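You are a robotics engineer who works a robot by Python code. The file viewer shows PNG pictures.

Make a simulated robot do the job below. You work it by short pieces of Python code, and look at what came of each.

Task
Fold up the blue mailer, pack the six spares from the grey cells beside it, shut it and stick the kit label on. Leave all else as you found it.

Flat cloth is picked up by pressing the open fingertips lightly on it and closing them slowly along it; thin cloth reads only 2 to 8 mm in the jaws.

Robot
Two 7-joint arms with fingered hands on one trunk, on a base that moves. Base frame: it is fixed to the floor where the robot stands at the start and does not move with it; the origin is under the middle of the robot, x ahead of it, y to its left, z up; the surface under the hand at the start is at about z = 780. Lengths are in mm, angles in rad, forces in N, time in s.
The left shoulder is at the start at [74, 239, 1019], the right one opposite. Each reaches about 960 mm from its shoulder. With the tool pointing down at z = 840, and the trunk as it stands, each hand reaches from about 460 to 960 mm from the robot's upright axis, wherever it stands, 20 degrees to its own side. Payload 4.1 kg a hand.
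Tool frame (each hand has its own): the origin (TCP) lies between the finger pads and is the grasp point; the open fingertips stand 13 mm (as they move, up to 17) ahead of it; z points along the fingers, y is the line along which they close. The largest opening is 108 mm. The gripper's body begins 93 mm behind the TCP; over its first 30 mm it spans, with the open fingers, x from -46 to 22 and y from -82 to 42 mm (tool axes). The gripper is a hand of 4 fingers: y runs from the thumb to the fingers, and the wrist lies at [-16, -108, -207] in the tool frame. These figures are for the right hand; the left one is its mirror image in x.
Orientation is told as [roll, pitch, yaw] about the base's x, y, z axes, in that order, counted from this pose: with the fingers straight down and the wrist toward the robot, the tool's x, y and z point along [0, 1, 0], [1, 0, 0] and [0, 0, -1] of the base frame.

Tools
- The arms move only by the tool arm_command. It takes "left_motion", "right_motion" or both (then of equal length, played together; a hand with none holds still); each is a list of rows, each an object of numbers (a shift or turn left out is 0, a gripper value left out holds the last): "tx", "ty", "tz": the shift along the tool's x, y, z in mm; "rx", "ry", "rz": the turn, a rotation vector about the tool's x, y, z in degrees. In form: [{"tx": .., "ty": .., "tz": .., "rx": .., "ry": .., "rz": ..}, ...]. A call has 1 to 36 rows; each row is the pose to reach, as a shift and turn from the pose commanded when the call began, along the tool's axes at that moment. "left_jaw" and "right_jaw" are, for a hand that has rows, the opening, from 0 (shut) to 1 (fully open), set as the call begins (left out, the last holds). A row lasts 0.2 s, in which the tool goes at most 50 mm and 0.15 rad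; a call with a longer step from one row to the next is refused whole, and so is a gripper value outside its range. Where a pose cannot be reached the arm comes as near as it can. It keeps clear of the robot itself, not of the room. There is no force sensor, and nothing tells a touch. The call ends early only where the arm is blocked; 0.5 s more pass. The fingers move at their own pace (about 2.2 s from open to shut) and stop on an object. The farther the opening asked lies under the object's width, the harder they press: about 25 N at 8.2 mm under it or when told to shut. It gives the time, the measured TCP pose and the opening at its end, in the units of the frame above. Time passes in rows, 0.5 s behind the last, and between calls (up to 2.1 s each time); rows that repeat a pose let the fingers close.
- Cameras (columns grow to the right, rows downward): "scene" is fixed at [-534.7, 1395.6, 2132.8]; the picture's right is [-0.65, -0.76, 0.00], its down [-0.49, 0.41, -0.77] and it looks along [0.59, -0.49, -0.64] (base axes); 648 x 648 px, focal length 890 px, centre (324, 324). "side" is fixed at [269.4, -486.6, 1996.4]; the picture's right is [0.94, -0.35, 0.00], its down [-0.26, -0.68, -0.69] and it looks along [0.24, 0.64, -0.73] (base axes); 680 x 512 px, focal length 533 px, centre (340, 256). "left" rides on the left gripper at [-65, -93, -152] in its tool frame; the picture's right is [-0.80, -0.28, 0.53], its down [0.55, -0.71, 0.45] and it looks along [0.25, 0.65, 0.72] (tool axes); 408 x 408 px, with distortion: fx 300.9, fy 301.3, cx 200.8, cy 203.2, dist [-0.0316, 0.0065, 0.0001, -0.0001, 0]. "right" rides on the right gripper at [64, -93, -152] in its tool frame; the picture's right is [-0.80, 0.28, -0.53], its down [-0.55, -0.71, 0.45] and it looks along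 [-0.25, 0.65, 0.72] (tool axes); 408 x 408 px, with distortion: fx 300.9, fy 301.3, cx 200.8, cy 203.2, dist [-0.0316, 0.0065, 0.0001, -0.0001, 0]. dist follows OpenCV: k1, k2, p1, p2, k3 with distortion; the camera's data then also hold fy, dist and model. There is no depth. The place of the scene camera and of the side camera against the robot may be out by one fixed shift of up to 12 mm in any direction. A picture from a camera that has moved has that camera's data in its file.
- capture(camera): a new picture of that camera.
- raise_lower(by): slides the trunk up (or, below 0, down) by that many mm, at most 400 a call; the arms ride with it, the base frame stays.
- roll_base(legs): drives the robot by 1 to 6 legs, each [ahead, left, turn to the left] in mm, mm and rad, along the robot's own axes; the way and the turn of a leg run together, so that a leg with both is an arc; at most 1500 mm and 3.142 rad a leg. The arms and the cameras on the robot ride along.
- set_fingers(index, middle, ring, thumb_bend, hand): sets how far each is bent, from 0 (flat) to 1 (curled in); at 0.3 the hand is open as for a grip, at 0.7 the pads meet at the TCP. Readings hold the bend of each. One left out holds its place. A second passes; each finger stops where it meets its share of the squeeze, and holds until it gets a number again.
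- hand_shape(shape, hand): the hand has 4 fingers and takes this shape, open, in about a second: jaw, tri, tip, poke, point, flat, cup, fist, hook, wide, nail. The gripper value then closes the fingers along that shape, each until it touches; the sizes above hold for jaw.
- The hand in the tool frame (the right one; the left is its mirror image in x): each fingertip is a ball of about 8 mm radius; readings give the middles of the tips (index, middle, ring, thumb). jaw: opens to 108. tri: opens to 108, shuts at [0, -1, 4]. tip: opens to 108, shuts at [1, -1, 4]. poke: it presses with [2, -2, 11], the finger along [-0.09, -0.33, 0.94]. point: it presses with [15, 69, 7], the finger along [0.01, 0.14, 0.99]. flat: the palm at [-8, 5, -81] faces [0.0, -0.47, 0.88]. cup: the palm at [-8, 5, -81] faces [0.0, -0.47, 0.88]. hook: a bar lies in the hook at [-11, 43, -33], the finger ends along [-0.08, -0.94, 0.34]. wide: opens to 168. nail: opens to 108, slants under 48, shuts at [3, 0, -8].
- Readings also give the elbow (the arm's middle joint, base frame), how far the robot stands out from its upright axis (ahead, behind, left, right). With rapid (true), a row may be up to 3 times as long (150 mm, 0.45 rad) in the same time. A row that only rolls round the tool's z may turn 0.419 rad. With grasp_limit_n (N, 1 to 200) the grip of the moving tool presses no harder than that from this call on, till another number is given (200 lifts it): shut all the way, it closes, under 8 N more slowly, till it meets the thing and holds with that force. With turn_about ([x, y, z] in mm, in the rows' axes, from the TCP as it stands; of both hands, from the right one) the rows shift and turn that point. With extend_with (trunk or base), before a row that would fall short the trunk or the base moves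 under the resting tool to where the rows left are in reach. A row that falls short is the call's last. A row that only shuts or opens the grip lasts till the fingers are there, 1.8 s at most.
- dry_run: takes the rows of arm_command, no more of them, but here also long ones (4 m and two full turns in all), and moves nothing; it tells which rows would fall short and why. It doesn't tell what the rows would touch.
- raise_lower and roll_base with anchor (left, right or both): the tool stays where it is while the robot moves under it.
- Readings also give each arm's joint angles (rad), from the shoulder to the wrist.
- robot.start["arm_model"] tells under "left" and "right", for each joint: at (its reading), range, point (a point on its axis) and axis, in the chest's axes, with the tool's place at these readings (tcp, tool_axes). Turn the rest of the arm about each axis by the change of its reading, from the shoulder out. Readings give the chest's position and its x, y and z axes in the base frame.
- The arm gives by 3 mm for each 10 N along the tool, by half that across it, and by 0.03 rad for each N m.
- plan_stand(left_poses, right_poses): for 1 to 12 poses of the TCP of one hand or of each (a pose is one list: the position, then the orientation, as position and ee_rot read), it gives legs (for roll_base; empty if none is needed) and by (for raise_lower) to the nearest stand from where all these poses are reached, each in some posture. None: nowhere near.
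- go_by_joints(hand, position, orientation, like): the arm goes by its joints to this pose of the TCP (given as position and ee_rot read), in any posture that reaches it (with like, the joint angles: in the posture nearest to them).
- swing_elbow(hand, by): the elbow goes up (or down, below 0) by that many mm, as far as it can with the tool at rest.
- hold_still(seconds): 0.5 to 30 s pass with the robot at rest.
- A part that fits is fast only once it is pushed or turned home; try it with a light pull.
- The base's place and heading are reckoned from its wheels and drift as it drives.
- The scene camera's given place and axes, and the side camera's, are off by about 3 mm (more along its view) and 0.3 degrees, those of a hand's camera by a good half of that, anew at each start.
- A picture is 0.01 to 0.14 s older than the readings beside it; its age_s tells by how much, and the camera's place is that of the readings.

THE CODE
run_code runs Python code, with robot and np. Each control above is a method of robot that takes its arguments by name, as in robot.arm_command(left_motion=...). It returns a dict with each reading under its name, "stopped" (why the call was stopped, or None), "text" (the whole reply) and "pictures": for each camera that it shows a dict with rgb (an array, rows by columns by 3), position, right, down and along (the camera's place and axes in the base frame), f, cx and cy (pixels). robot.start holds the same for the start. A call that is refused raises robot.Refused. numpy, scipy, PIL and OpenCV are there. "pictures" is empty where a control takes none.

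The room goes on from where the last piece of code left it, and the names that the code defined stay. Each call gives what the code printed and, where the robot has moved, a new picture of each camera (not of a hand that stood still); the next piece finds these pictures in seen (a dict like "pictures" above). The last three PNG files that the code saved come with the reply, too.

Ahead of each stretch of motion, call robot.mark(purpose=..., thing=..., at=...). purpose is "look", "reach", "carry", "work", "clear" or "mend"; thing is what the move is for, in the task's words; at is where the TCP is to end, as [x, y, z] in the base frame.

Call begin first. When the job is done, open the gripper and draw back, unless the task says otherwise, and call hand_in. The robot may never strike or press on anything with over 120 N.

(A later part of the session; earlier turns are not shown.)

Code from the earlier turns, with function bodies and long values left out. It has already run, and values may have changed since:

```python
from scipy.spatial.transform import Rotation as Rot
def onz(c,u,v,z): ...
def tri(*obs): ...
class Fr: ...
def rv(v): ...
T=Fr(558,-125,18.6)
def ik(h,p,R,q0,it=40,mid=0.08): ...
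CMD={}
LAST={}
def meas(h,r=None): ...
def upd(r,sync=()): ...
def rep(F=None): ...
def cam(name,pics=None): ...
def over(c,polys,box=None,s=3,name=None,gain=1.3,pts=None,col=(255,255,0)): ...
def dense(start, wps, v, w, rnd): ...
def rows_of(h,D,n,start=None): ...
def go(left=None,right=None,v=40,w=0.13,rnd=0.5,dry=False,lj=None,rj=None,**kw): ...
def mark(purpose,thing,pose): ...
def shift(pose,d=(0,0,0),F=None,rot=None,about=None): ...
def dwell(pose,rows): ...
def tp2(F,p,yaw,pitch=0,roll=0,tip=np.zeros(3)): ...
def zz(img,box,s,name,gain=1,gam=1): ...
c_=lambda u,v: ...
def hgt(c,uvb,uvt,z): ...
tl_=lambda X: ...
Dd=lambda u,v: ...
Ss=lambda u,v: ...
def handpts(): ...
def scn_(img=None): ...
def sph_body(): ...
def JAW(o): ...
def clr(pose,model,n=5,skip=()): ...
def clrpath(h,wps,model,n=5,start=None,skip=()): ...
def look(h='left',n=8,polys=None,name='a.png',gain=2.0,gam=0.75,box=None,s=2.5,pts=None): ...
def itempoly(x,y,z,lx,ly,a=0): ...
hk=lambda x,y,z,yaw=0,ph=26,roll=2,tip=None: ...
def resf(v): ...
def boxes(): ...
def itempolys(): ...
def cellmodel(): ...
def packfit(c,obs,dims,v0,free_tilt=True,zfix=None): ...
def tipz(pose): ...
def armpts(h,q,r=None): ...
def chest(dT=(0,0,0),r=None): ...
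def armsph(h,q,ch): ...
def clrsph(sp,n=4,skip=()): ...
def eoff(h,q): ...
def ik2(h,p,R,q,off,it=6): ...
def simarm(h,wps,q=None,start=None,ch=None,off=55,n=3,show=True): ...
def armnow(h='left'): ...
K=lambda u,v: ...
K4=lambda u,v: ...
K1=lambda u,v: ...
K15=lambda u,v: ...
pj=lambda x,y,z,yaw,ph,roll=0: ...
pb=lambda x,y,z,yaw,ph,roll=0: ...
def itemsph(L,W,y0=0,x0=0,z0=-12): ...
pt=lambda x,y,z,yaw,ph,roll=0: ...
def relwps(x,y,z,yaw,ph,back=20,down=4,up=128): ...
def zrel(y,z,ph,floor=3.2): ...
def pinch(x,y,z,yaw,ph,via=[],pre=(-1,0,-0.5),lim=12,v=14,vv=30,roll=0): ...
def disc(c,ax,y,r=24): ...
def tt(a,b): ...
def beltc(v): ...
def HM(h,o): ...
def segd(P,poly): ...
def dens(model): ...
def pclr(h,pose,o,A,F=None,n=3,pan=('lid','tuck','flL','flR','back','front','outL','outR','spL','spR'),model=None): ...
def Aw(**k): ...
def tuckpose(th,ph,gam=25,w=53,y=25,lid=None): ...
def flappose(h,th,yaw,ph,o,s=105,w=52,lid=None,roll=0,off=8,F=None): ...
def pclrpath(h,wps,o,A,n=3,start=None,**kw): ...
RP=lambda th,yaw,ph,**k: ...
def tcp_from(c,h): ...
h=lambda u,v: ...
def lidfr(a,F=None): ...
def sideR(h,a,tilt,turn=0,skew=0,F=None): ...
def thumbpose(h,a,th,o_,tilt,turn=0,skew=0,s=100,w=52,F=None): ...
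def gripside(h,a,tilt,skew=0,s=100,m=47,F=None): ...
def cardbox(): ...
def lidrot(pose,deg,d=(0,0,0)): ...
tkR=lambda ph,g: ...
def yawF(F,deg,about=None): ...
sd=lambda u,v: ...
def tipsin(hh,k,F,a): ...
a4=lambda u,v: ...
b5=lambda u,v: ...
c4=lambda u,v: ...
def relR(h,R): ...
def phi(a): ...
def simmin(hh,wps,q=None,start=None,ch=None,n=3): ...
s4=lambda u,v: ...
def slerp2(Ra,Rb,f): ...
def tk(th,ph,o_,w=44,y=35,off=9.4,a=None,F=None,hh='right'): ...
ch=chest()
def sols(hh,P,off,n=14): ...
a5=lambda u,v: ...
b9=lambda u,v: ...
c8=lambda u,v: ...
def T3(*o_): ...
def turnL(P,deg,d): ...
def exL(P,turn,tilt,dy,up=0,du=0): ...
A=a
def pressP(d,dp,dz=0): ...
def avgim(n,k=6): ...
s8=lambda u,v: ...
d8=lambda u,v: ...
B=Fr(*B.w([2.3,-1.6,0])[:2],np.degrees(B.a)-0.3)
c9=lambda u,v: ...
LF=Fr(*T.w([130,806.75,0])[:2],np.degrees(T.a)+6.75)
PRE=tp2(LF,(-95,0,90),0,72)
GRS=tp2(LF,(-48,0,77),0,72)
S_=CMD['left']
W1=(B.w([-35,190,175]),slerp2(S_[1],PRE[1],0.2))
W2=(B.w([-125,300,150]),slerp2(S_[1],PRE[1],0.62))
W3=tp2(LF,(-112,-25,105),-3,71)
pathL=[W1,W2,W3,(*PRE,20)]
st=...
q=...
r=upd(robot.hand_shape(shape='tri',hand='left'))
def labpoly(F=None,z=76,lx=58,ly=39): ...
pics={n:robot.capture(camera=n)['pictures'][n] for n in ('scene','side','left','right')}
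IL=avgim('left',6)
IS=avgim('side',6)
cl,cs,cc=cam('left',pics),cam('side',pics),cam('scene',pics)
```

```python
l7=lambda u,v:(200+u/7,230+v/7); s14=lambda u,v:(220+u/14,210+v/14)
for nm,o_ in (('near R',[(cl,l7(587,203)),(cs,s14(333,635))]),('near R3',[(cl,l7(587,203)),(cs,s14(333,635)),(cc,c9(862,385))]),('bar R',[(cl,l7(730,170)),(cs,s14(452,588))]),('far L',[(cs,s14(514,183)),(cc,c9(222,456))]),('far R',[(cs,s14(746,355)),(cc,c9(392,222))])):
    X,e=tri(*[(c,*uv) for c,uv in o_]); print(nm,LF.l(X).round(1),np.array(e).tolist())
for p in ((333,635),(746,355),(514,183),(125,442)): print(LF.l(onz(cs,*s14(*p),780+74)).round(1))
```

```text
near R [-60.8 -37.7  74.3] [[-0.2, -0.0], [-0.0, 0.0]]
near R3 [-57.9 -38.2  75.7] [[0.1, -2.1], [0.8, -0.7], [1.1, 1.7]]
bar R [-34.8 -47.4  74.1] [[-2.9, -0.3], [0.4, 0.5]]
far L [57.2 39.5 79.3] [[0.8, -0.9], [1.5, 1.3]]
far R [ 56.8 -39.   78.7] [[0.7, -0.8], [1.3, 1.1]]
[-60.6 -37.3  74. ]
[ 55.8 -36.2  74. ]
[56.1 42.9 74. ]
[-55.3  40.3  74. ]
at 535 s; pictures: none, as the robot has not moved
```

```python
G0=tp2(LF,(-72,0.5,78.5),0,80); G=tp2(LF,(-49.5,0.5,75.3),0,82)
print(clrpath('left',[G0,G],JAW(0.34),skip=('lid','label'),n=3)); simmin('left',[G0,G])
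mark('reach','kit label',G)
r=go(left=[(*G0,16),(*G,10)],w=0.1); assert not r['stopped']
e=LF.l(meas('left')[0])-LF.l(G[0]); print('err',e.round(1)); assert np.abs(e).max()<4
G2=tp2(LF,np.array([-49,1,75.7])-0.8*e,0,82)
r=go(left=[(*G2,max(np.linalg.norm(G2[0]-G[0]),0.01)/1.5),dwell(G2,3)],lj=0,grasp_limit_n=16,rnd=0)
rep(LF); print(r['left_fingertips'])
pics={n:robot.capture(camera=n)['pictures'][n] for n in ('scene','side','left','right')}
over(cam('left',pics),labpoly(z=74.5),(120,170,360,370),4,'a.png'); over(cam('side',pics),labpoly(z=74.5),(190,190,310,290),8,'b.png',gain=1); over(cam('scene',pics),None,(225,380,385,520),6,'c.png',gain=1.1);
```

```text
[(12.9, 'disp', 'tht'), (26.5, 'table', 'thm'), (146.2, 'wMR', 'mid')]
  q [-0.27, 0.12, 0.28, 1.56, 0.07, 0.73, 0.14] a6 [0.21, -0.97, -0.12] elbow [-601.0, 273.0, 90.0] off 86 err 0.0 [(89.8, 'table', 'fend'), (186.5, 'label', 'wcap'), (199.9, 'disp', 'fore')]
err [0.  1.3 0.3]
t 539.3 stopped None base [-7.5, 71.5, 0.173] chest z 1244.3
left tcp [-49.9   0.4  76.5] err [-0.9  0.5  1. ] [-0.1 -0.2 -0.1] gap 0.3 bend [0.69, 0.71, 1.0, 0.7] 
   tips [[-45.2, -9.8, 78.4], [-46.2, 9.7, 79.0], [-119.5, 27.3, 79.3], [-47.9, -0.4, 67.6]] 
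   q [-0.274, 0.115, 0.278, 1.581, 0.066, 0.723, 0.141]
right tcp [ -73.3 -397.7  107.9] err [ 0.8  0.  -0.2] [-0.  -0.1 -0.2] gap 85.5 bend [0.53, 0.52, 0.56, 0.35] 
   tips [[-41.8, -393.8, 114.7], [-43.6, -410.8, 115.5], [-51.9, -429.1, 118.4], [-138.0, -396.4, 85.0]] 
   q [0.595, 0.082, -1.154, 1.759, -0.377, -1.504, 1.213]
[[-10.2, 2.5, 4.4], [9.3, 3.0, 3.3], [26.8, -6.7, -69.4], [-0.8, -8.5, 3.2]]
at 539 s; pictures: scene, left, side, a.png, b.png, c.png
```

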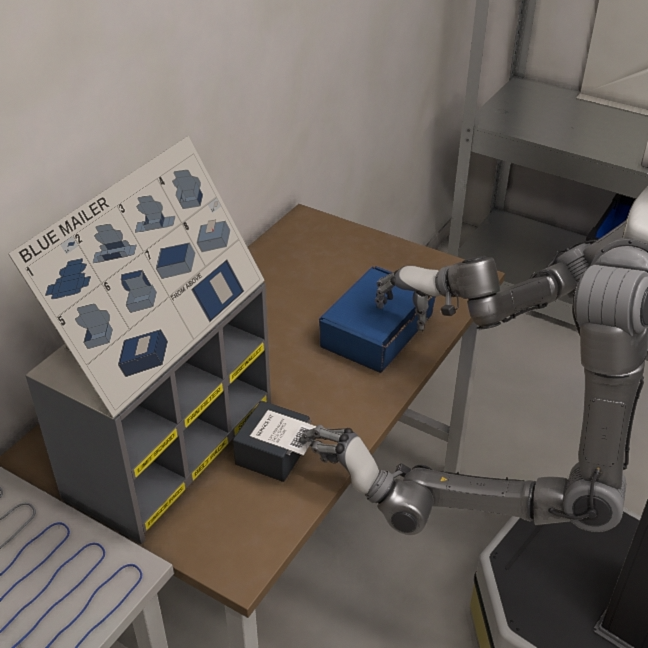

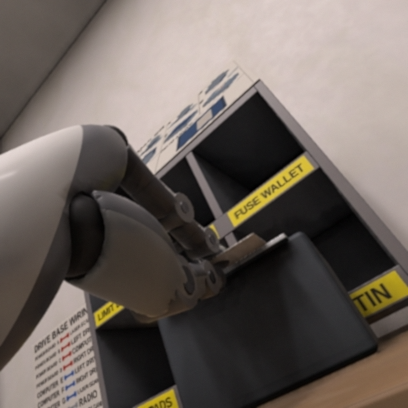

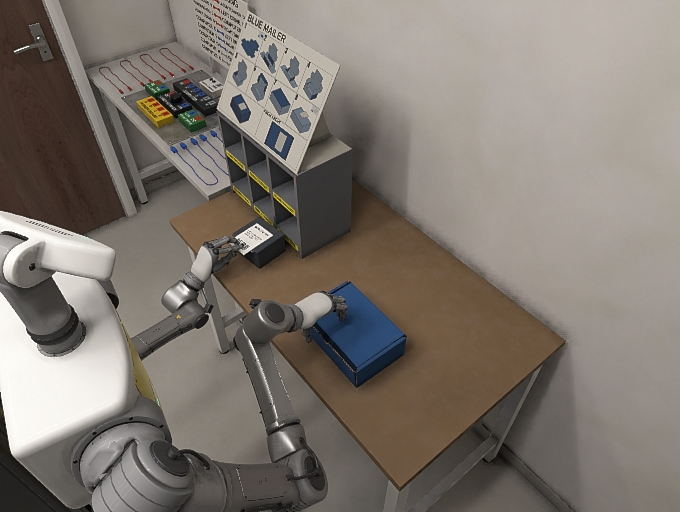

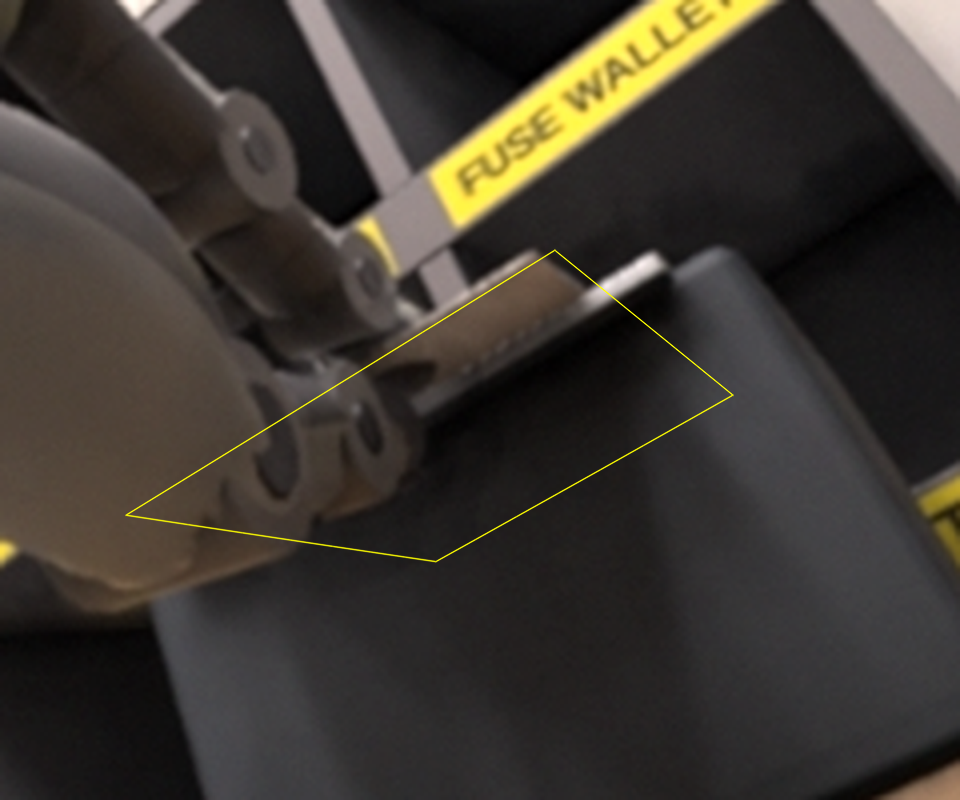

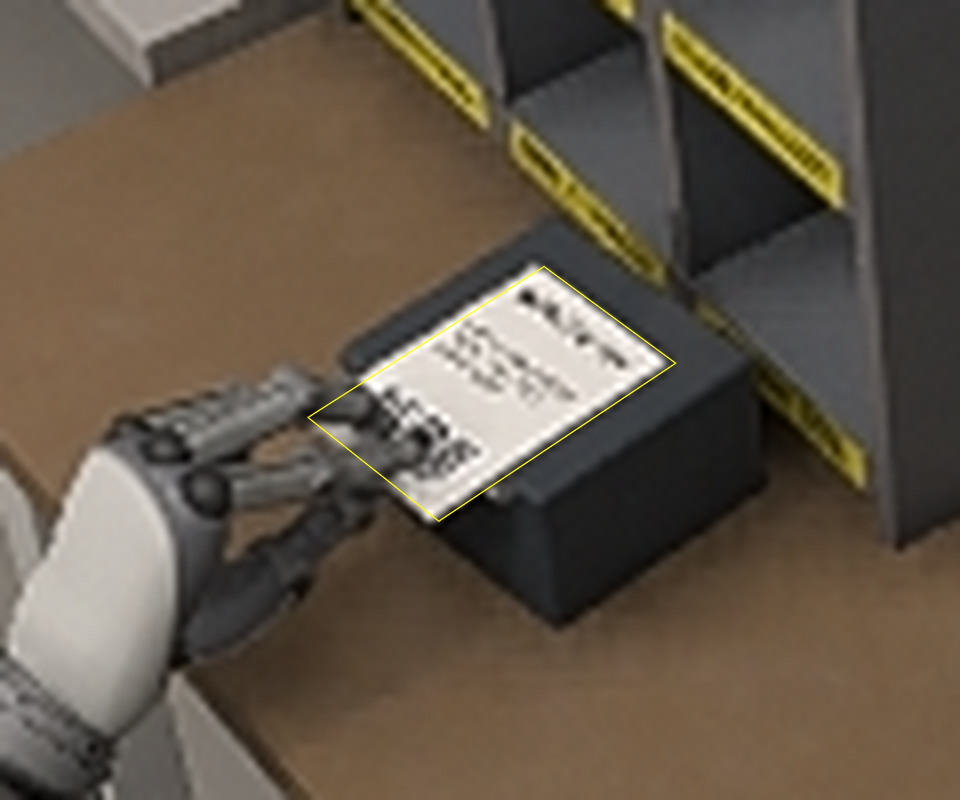

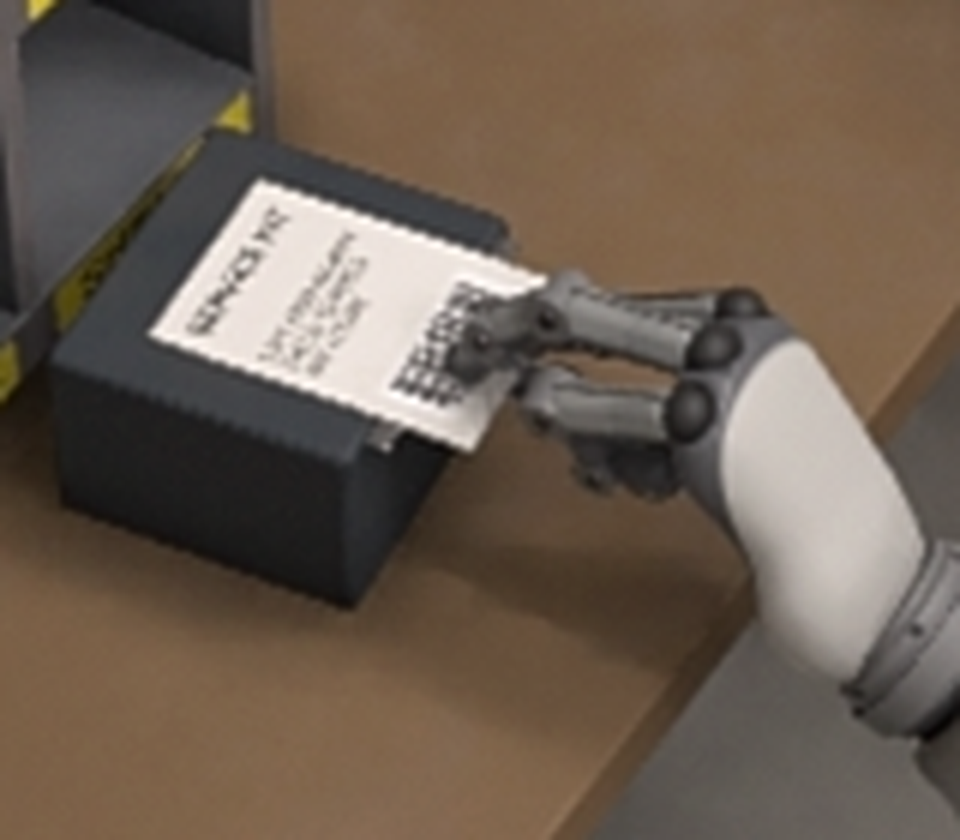

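```python
S_=CMD['left']; hinge=LF.w([57,0,74])
P1=shift(S_,rot=(0,6,0),F=LF,about=hinge); P2=shift(S_,rot=(0,13,0),F=LF,about=hinge); P3=shift(P2,(-8,0,32),LF)
print(LF.l(P1[0]),LF.l(P2[0]),LF.l(P3[0]),(P2[1].T@LF.R).round(2))
mark('carry','kit label',P3)
r=go(left=[(*P1,5),(*P2,7),(*P3,11)])
rep(LF); print(r['left_fingertips'])
pics={n:robot.capture(camera=n)['pictures'][n] for n in ('scene','side','left','right')}
over(cam('left',pics),None,(120,170,360,370),4,'a.png'); over(cam('side',pics),None,(180,180,300,280),8,'b.png',gain=1); over(cam('scene',pics),None,(225,370,385,510),6,'c.png',gain=1.1);
```

```text
[-48.27374179  -0.0274893   86.53376372] [-45.96156572  -0.0274893   99.26998074] [-53.96156572  -0.0274893  131.26998074] [[ 0.    1.   -0.  ]
 [ 0.36 -0.    0.93]
 [ 0.93  0.   -0.36]]
t 541.8 stopped None base [-7.5, 71.5, 0.173] chest z 1244.2
left tcp [-52.5   0.1 130.5] err [ 1.5  0.1 -0.8] [-0.2  0.1 -0.2] gap 0.3 bend [0.7, 0.71, 1.0, 0.7] 
   tips [[-48.0, -8.9, 131.1], [-47.1, 8.9, 133.0], [-120.1, 27.1, 151.0], [-52.6, -0.7, 121.4]] 
   q [-0.363, 0.129, 0.284, 1.939, 0.002, 0.216, 0.241]
right tcp [ -73.1 -397.5  107.8] err [ 1.   0.2 -0.3] [-0.  -0.1 -0.2] gap 85.5 bend [0.53, 0.52, 0.56, 0.35] 
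   tips [[-41.6, -393.6, 114.6], [-43.4, -410.6, 115.4], [-51.7, -429.0, 118.3], [-137.8, -396.3, 84.9]] 
   q [0.595, 0.082, -1.154, 1.759, -0.377, -1.504, 1.213]
[[-9.0, 2.2, 4.0], [8.8, 4.3, 4.1], [26.7, -5.1, -70.6], [-0.8, -8.5, 3.2]]
at 542 s; pictures: scene, left, side, a.png, b.png, c.png
```

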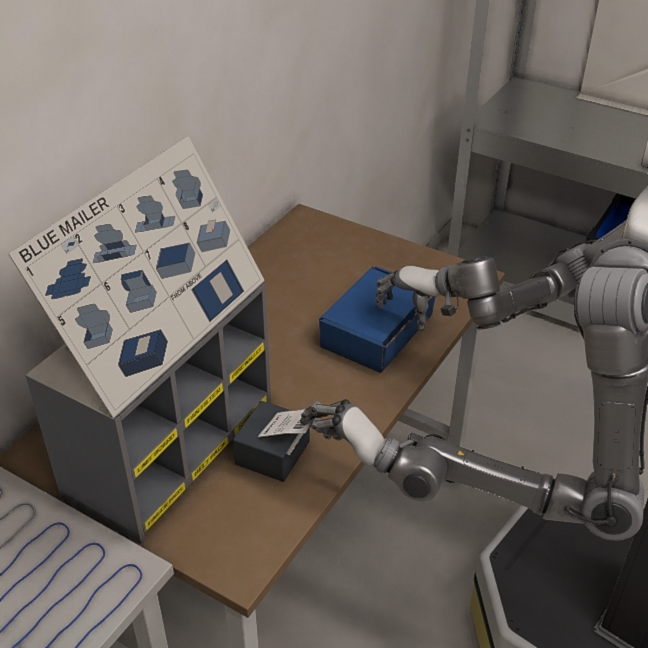

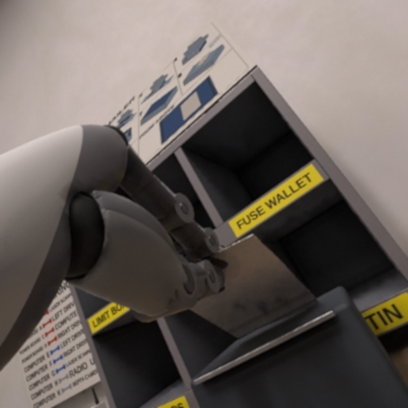

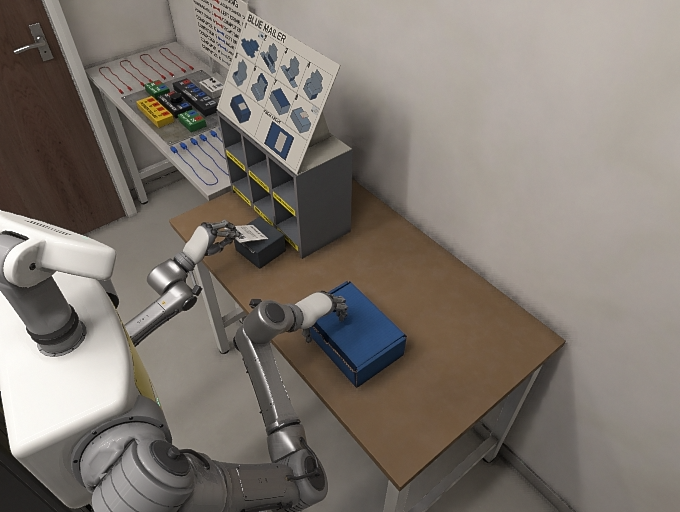

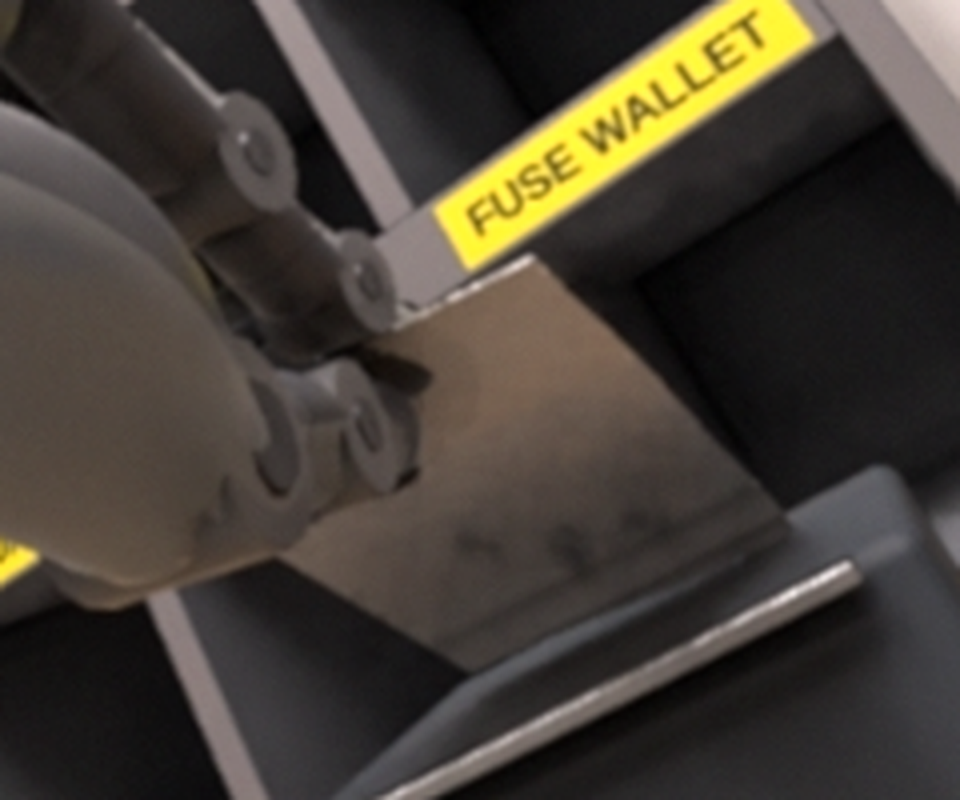

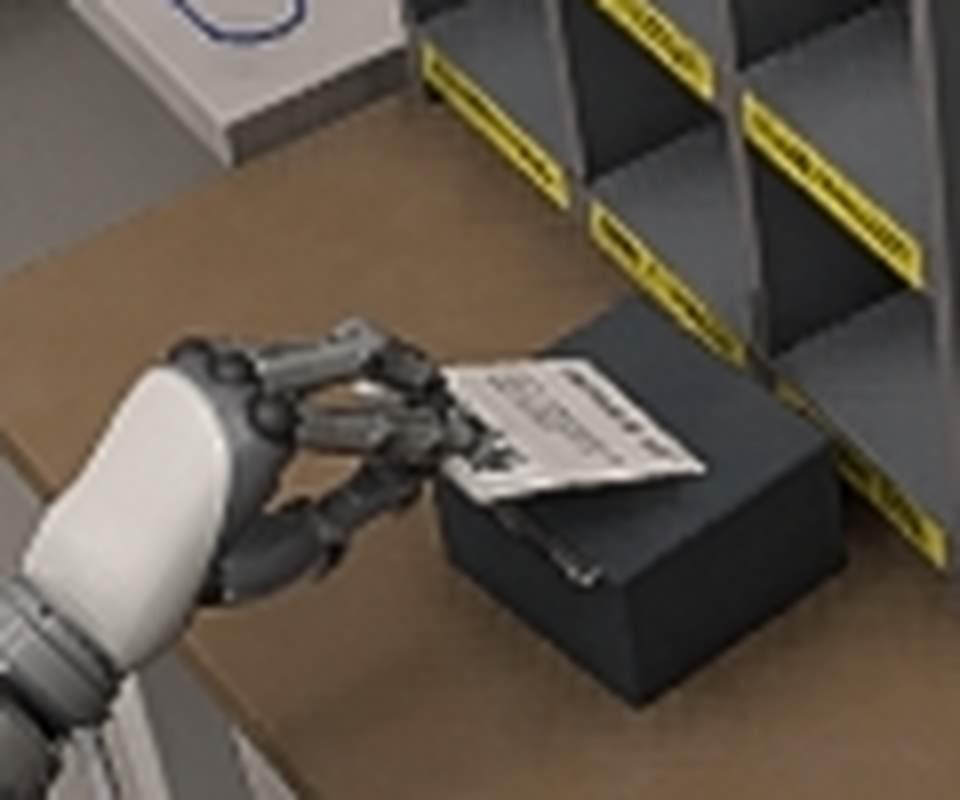

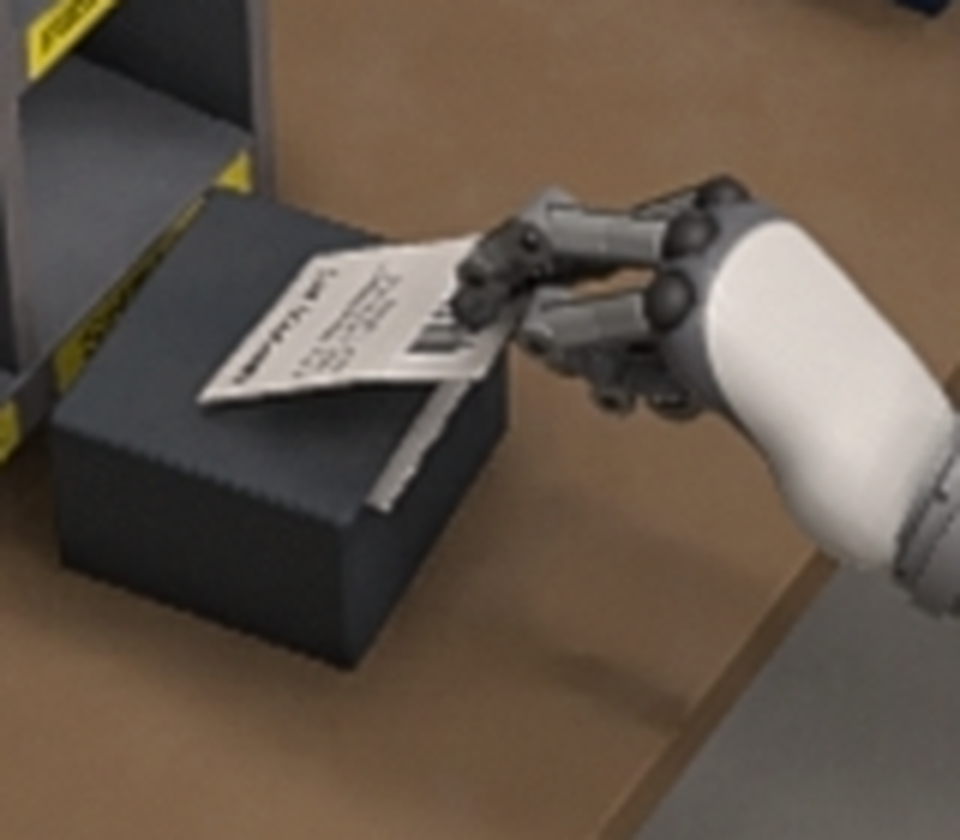

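```python
def allsph(hh,q,pose,o_):
    sp,a6,pts=armsph(hh,q,chest()); M_=dens(HM(hh,o_)); p,R=pose
    return sp+[(s[0],p+R@np.array(s[1:4],float),s[4]) for s in M_]+[('back',p+R@np.array([(12 if hh=='left' else -12),y,z]),22) for y,z in ((18,-100),(-8,-120),(-35,-138))]
def pairmin(a,b):
    Ca=np.array([s[1] for s in a]);Cb=np.array([s[1] for s in b]); D=np.linalg.norm(Ca[:,None]-Cb[None],axis=2)-np.array([s[2] for s in a])[:,None]-np.array([s[2] for s in b])[None]
    i,j=np.unravel_index(D.argmin(),D.shape); return round(float(D[i,j])),a[i][0],b[j][0]
def sim2(L,Rr,qs=None,st=None,o=(0,0),N=14):
    qs=dict(qs or {hh:np.array(LAST['r'][hh+'_joint angles']) for hh in ('left','right')}); st=st or dict(CMD); c=chest(); PS={}
    for hh,W in (('left',L),('right',Rr)):
        PS[hh]=rows_of(hh,dense(st[hh],W,40,0.13,0.5),N,st[hh])[1] if W else [st[hh]]*N
    out=[];env=[]
    for k in range(N):
        S={}
        for hh,o_ in zip(('left','right'),o):
            p,R=PS[hh][k]; qs[hh]=ik(hh,c[0].T@(p-c[1]),c[0].T@R,qs[hh],it=8,mid=0)[0]; S[hh]=allsph(hh,qs[hh],(p,R),o_)
            env+=clrsph(armsph(hh,qs[hh],c)[0],1,skip=('lid',))
        out.append(pairmin(S['left'],S['right']))
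    print('pair',min(out),'end',out[-1],'env',min(env),{k:v.round(2).tolist() for k,v in qs.items()}); return qs,{hh:PS[hh][-1] for hh in PS}
HOV=pb(-40,-22.5,156,0,72); RW=pb(48,-95,140,40,6)
pathL=[tp2(LF,(-62,-8,163),-1,73),pb(-48,200,172,2,74),pb(-42,10,164,0,73),(*HOV,16)]
pathR=[pb(-15,-10,135,12,14),pb(35,-80,142,34,8),RW,dwell(RW,5)]
qs,st=sim2(pathL,pathR,o=(0,0.5))
print(clrpath('left',pathL,JAW(0),skip=('lid','label'),n=3), pclrpath('right',pathR,0.9,A,pan=('lid','front','spR')))
PLC=pb(-38,-22.5,110,0,68); PR=pb(47,-25,91,40,3)
sim2([PLC],[PR],qs,st); print(pclr('left',PLC,0,A,pan=('lid','front')),pclr('left',PLC,0.12,A,pan=('lid','front')))
go(left=pathL,right=pathR,dry=True);
```

```text
pair (82, 'idx', 'thm') end (82, 'idx', 'thm') env (101.8, 'table', 'wcap') {'left': [-0.29, -0.39, -0.34, 1.87, 0.19, 0.25, -0.79], 'right': [0.89, 0.52, -0.93, 1.71, 0.78, -1.04, 0.38]}
[(42.2, 'bF', 'thm'), (44.6, 'disp', 'tht'), (54.8, 'bL', 'thm')] [(11.5, 'front', 'tht'), (20.2, 'lid', 'tht'), (40.2, 'spR', 'tht')]
pair (32, 'idx', 'thm') end (32, 'idx', 'thm') env (93.4, 'table', 'wcap') {'left': [-0.27, -0.39, -0.35, 1.88, 0.72, 0.25, -1.22], 'right': [0.91, 0.34, -1.02, 1.55, 0.68, -1.03, 0.42]}
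[(5.1, 'front', 'thi+'), (6.5, 'lid', 'thi+')] [(1.3, 'front', 'thi+'), (2.4, 'lid', 'thi')]
rows 16 every row is in reach
left fingertips at the last pose, as now bent (base frame): [[567.0, 235.0, 937.0], [562.0, 252.0, 939.0], [486.0, 247.0, 954.0], [561.0, 241.0, 928.0]]
right fingertips at the last pose, as now bent (base frame): [[676.0, 229.0, 918.0], [691.0, 220.0, 919.0], [704.0, 206.0, 922.0], [636.0, 137.0, 913.0]]
at 542 s; pictures: scene, side
```

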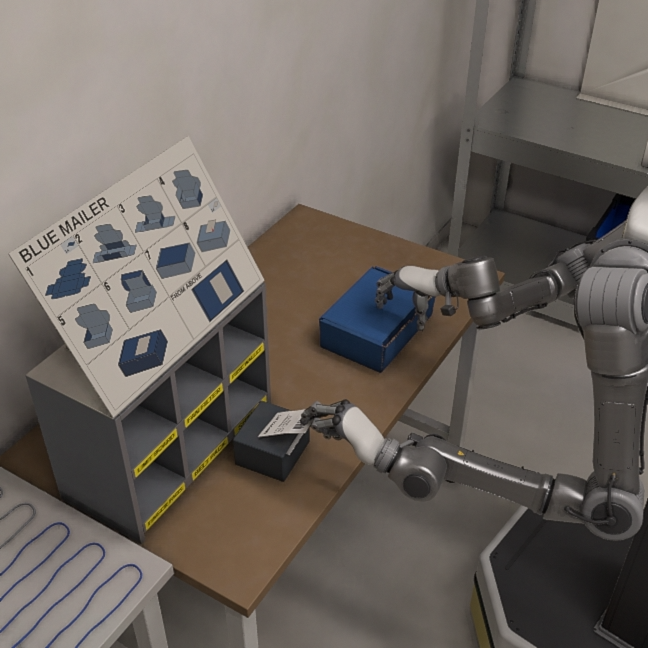

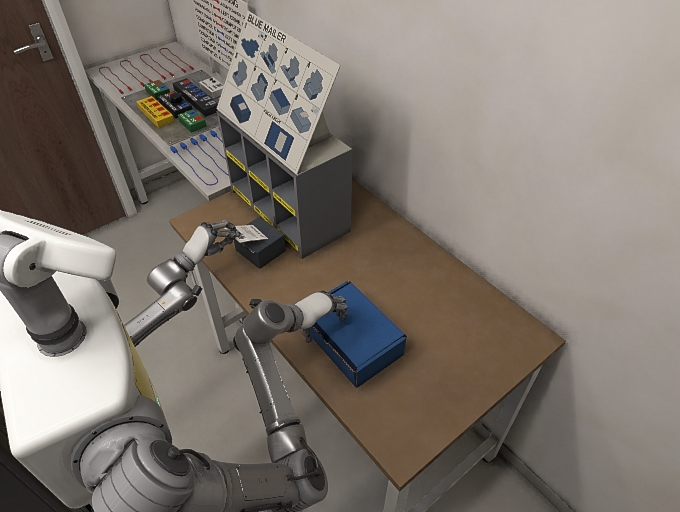

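```python
pathR=[pb(-48,25,136,2,18),pb(-10,-20,146,16,12),pb(35,-80,144,34,8),RW,dwell(RW,4)]
mark('carry','kit label',HOV)
r=go(left=pathL,right=pathR,rj=0.08,v=38)
rep(B); print(r['left_fingertips'])
TG=Fr(*B.w([6.5,-21,0])[:2],np.degrees(B.a))
def lshots(z=82):
    global pics
    pics={n:robot.capture(camera=n)['pictures'][n] for n in ('scene','side','left','right')}
    P=labpoly(TG,z); P['lid']=B.w(np.array([(-73,-111,82),(85,-111,82),(85,111,82),(-73,111,82)],float))
    over(cam('right',pics),P,None,2.5,'a.png',gain=1.1); over(cam('side',pics),P,(290,270,420,400),8,'b.png',gain=1.1); over(cam('scene',pics),P,(310,240,450,380),7,'c.png',gain=1.2)
lshots()
```

```text
t 548.1 stopped None base [-7.5, 71.5, 0.173] chest z 1242.3
left tcp [-40.4 -20.6 157.5] err [-0.4  1.9  1.5] [-0.1 -0.2 -0.1] gap 0.3 bend [0.69, 0.71, 1.0, 0.7] 
   tips [[-36.4, -30.8, 158.9], [-35.2, -11.8, 160.3], [-109.2, 6.2, 174.2], [-40.0, -21.4, 148.4]] 
   q [0.059, 0.225, -0.75, 2.066, 1.641, 0.915, -1.787]
right tcp [ 47.4 -95.1 138.3] err [-0.6 -0.1 -1.7] [-0.1 -0.1  0.1] gap 9.2 bend [0.67, 0.67, 0.67, 0.67] 
   tips [[52.0, -80.2, 135.6], [63.1, -94.1, 135.9], [74.2, -108.9, 139.3], [37.7, -102.6, 134.2]] 
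   q [0.866, 0.501, -0.895, 1.728, 0.756, -1.077, 0.36]
[[-10.2, 2.5, 3.4], [8.8, 4.3, 4.1], [26.7, -5.1, -70.6], [-0.8, -8.5, 3.2]]
at 548 s; pictures: scene, right, left, side, a.png, b.png, c.png
```

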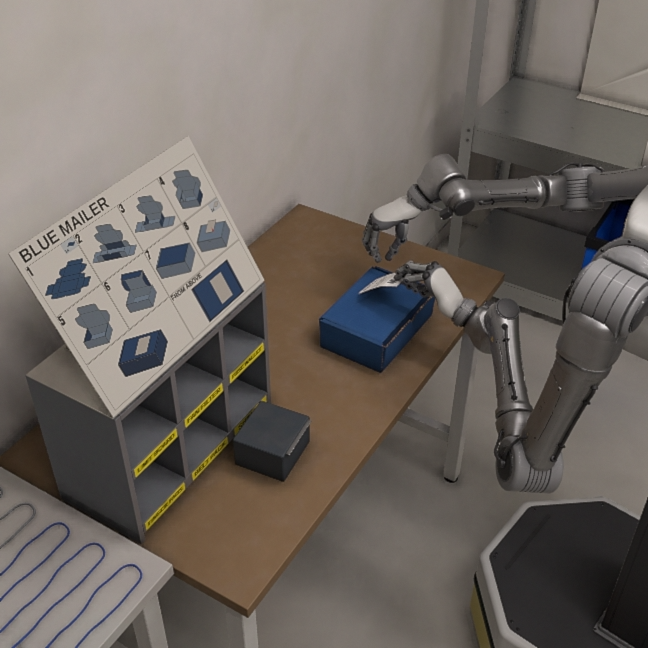

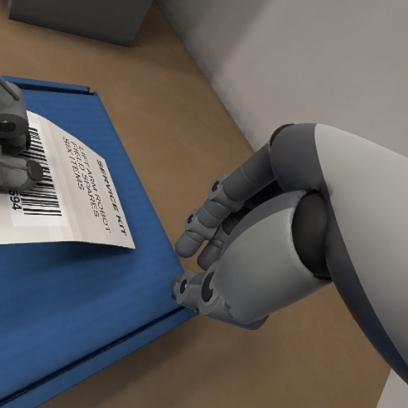

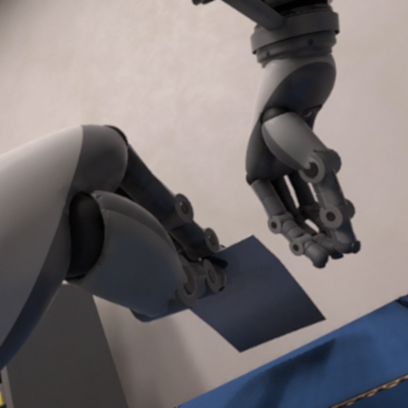

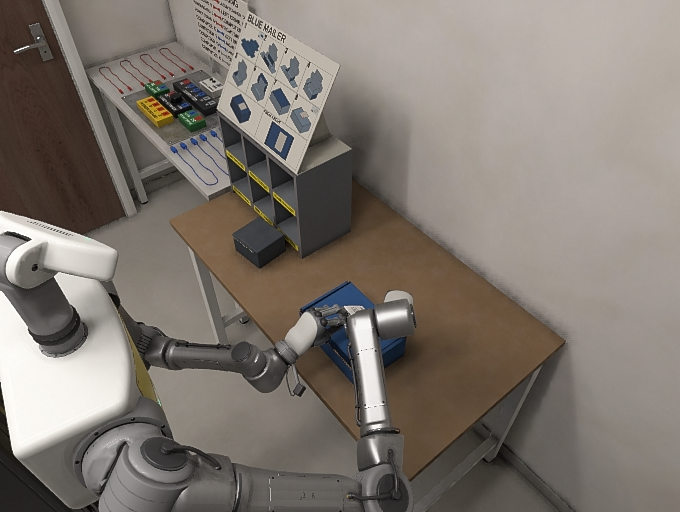

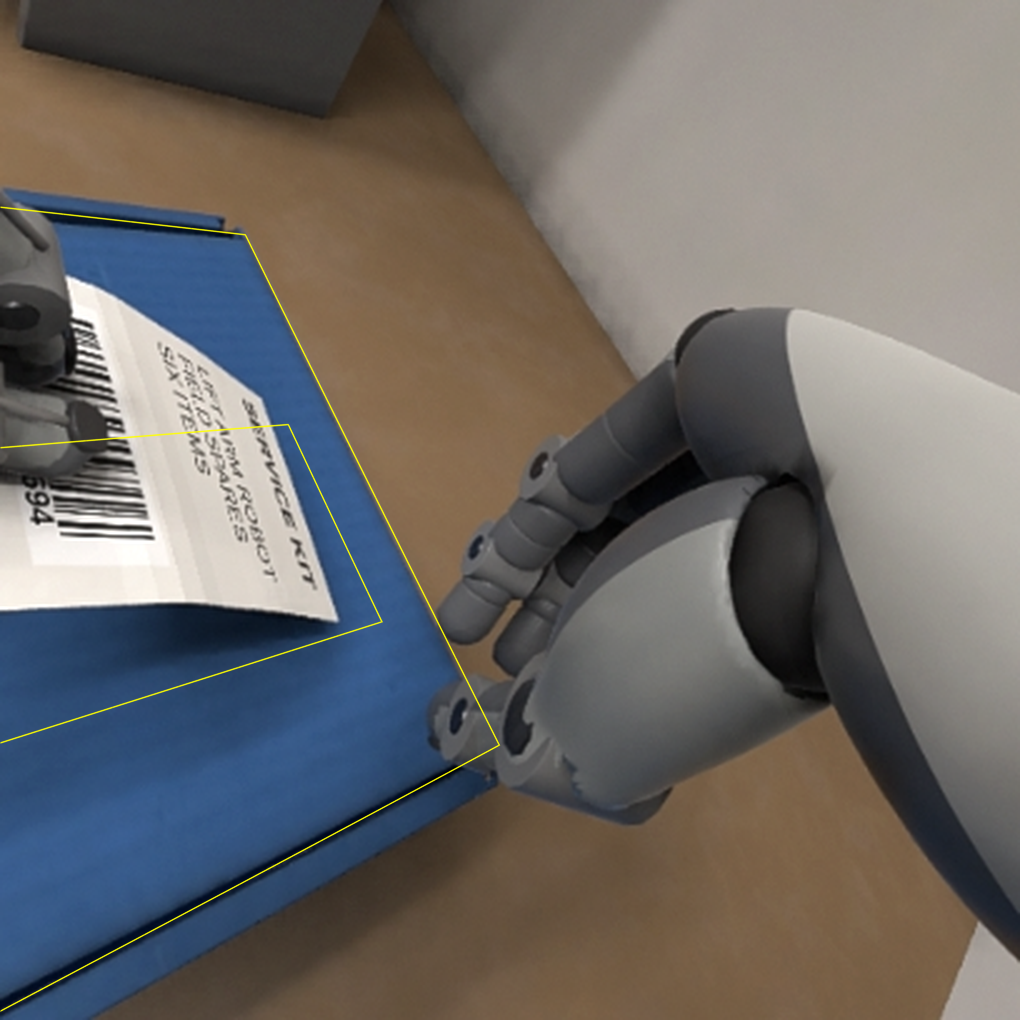

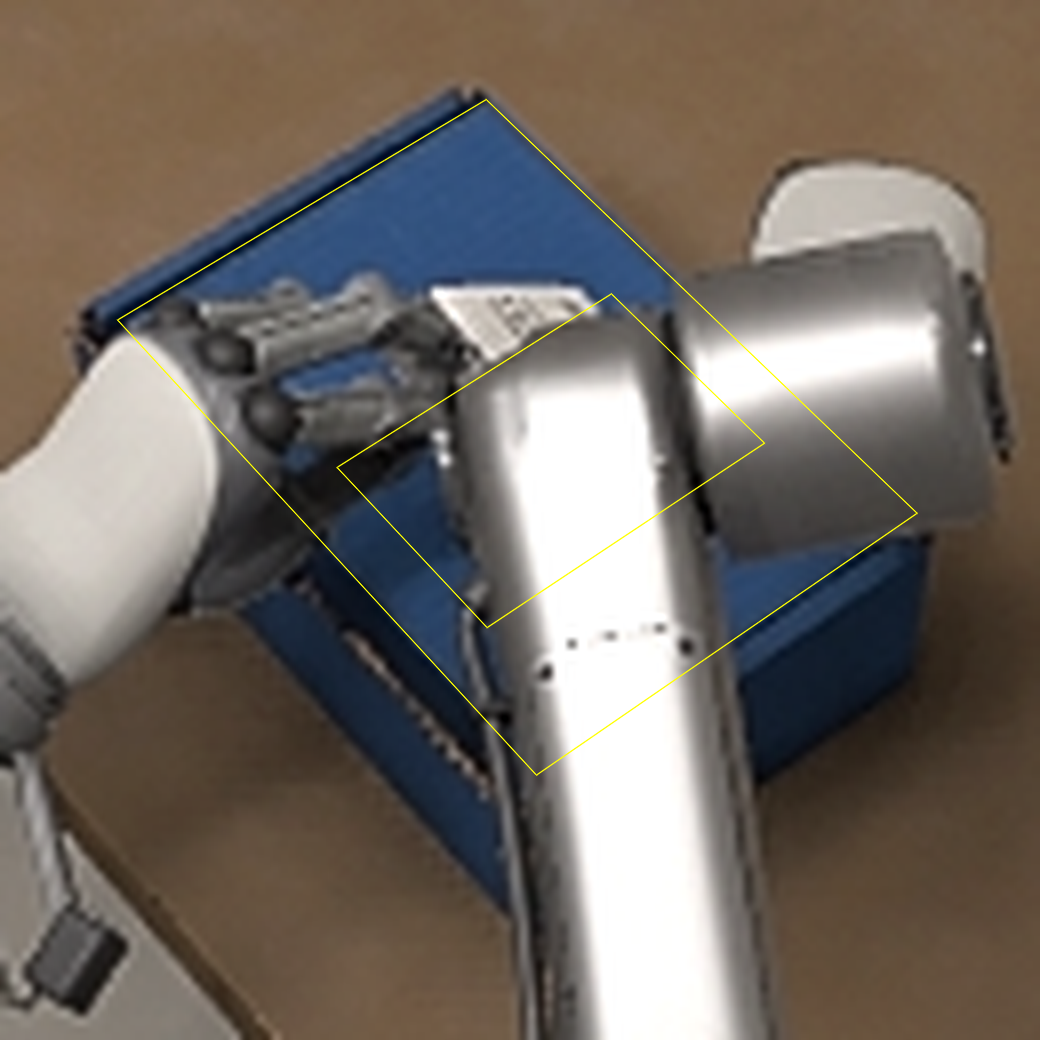

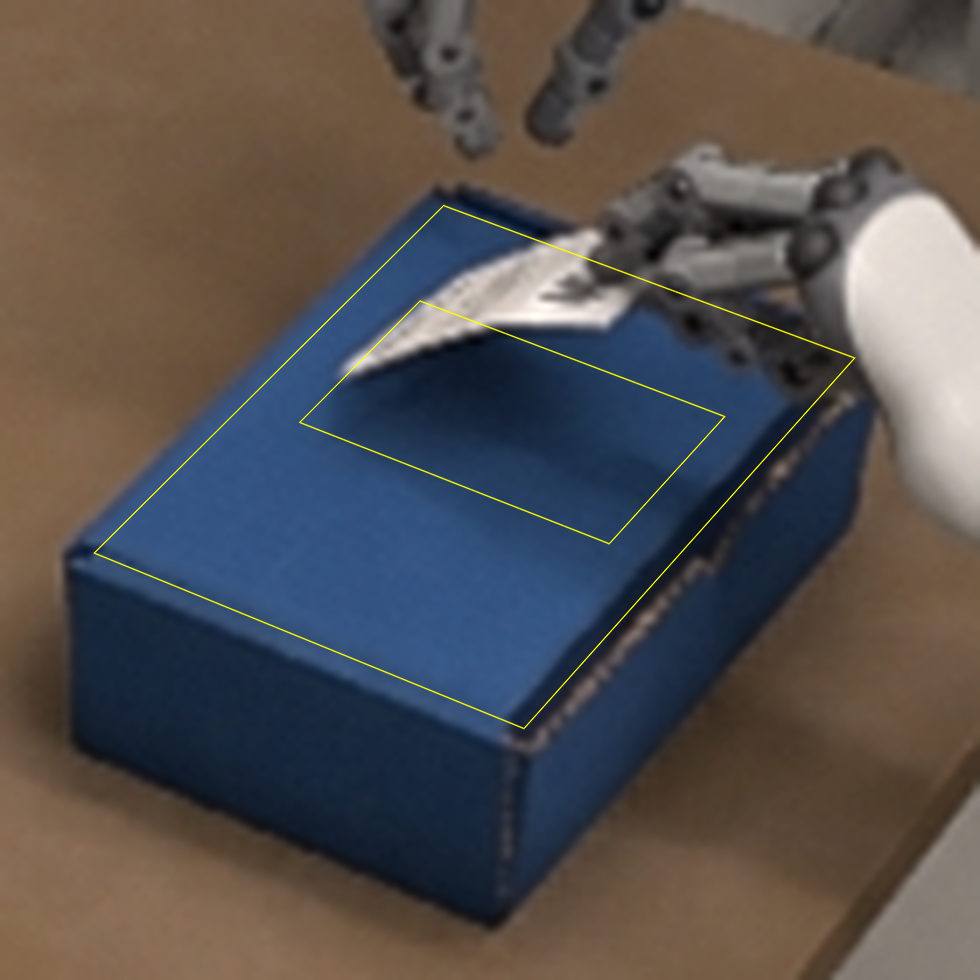

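```python
def labmeas(pl,pr,ps=None):
    cl,cr,cc=cam('left',pics),cam('right',pics),cam('scene',pics); out=[]
    for a_,b_ in zip(pl,pr):
        X,e=tri((cl,*a_),(cr,*b_)); out.append(B.l(X)); print(B.l(X).round(1),np.array(e).tolist())
    d=out[0]-out[1]; print('mid',((out[0]+out[1])/2).round(1),'width',np.linalg.norm(d).round(1),'yaw',np.degrees(np.arctan2(-d[0],d[1])).round(1)); return out
zz(pics['left']['rgb'],(170,220,350,370),6,'a.png',1.5,0.7)
o_=labmeas([(240,352),(326,319.5)],[h(262,398),h(338,623)])
cr=cam('right',pics)
for uv in ((245,236),(498,748)): print(B.l(onz(cr,*h(*uv),861)).round(1))
cc=cam('scene',pics); e7=lambda u,v:(310+u/7,240+v/7)
X,e=tri((cam('left',pics),240,352),(cc,*e7(343,378))); print(B.l(X).round(1),e)
```

```text
[47.8 17.7 98.8] [[0.1, 0.0], [-0.1, -0.2]]
[ 43.3 -58.5  92. ] [[0.8, -0.2], [-0.3, -0.8]]
mid [ 45.5 -20.4  95.4] width 76.6 yaw -3.4
[ 85.5 111.2  81. ]
[  84.9 -111.8   81. ]
[ 49.6  16.4 101.3] [array([ 0.6, -4.2]), array([-0.1,  1.5])]
at 548 s; pictures: a.png
```

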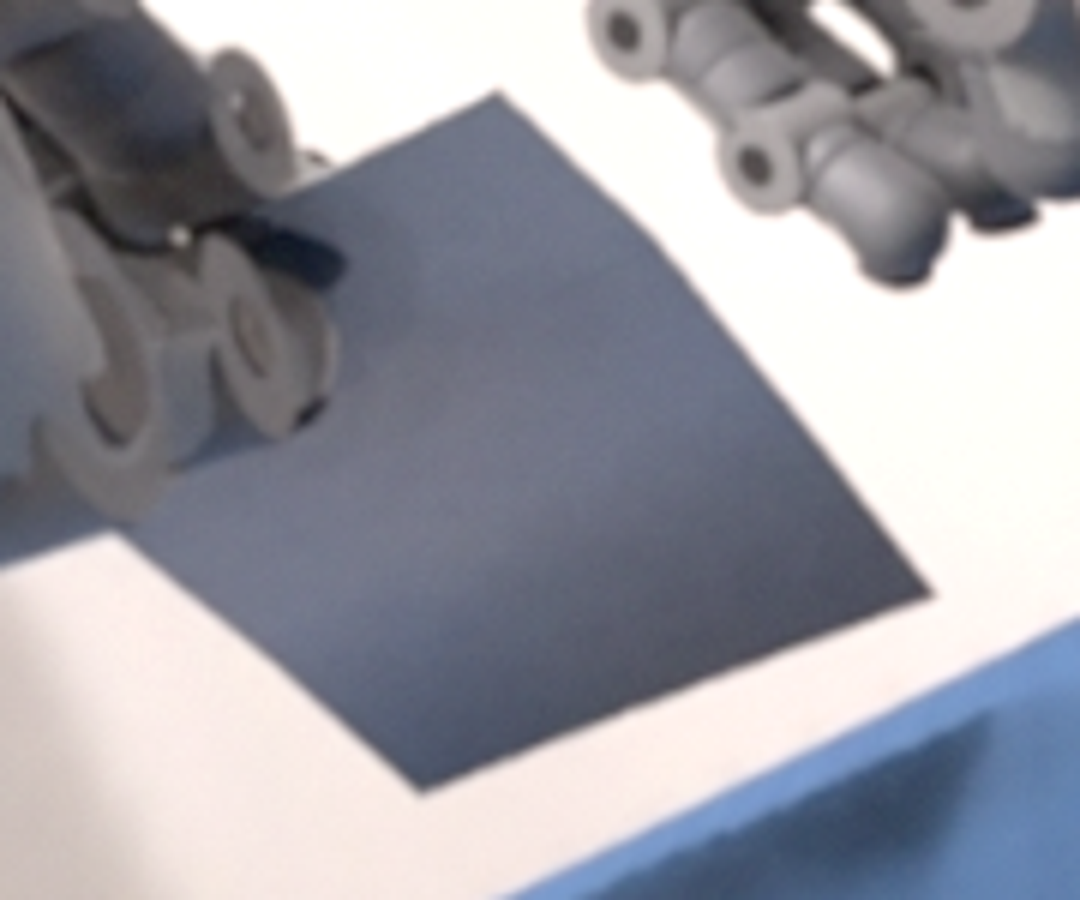

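```python
S_=CMD['left']; pin=B.w([-37.7,-21,154])
Sc=shift(S_,rot=(-5.1,0,3.2),F=B,about=pin)
def lp(x,z,dph=0): return shift(shift(Sc,rot=(0,dph,0),F=B,about=pin),(x+37.7,0,z-154),B)
pathL=[(*lp(-21,147),8),(*lp(-19.8,140),5),(*lp(-26.4,129.5,0.5),7),(*lp(-32.2,118.2,1.5),7),(*lp(-36.6,106.5,3),6)]
Pm=shift(pathL[-1][:2],(-0.4,1.9,1.5),B); print(B.l(Pm[0]),pclr('left',Pm,0,A,pan=('lid','front')))
sim2(pathL,None,o=(0,0.1))
mark('carry','kit label',pathL[-1])
r=go(left=pathL,w=0.06)
rep(B); lshots()
zz(pics['left']['rgb'],(150,200,408,408),4,'b.png',1.5,0.7)
```

```text
[-39.10319035 -20.54224965 110.24421619] [(4.9, 'front', 'thi+'), (6.7, 'lid', 'thi+')]
pair (68, 'idx', 'idx+') end (84, 'idx', 'idx') env (91.1, 'table', 'wcap') {'left': [0.04, 0.16, -0.76, 1.93, 1.57, 0.99, -1.63], 'right': [0.87, 0.5, -0.9, 1.72, 0.76, -1.07, 0.35]}
t 551.0 stopped None base [-7.5, 71.5, 0.173] chest z 1243.6
left tcp [-37.6 -20.9 108.9] err [1.1 1.5 0.2] [ 0.1  0.2 -0.2] gap 0.3 bend [0.69, 0.71, 1.0, 0.7] 
   tips [[-33.0, -30.8, 110.8], [-32.7, -11.7, 110.7], [-106.7, 3.5, 127.6], [-37.6, -22.5, 99.9]] 
   q [0.072, 0.199, -0.794, 1.944, 1.604, 1.035, -1.642]
right tcp [ 47.4 -95.  138.3] err [-0.6  0.  -1.7] [ 0.  -0.   0.1] gap 9.2 bend [0.67, 0.67, 0.67, 0.67] 
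   tips [[52.0, -80.1, 135.7], [63.1, -94.0, 135.9], [74.3, -108.8, 139.2], [37.7, -102.5, 134.2]] 
   q [0.866, 0.501, -0.897, 1.726, 0.754, -1.077, 0.36]
at 551 s; pictures: scene, left, side, a.png, c.png, b.png
```

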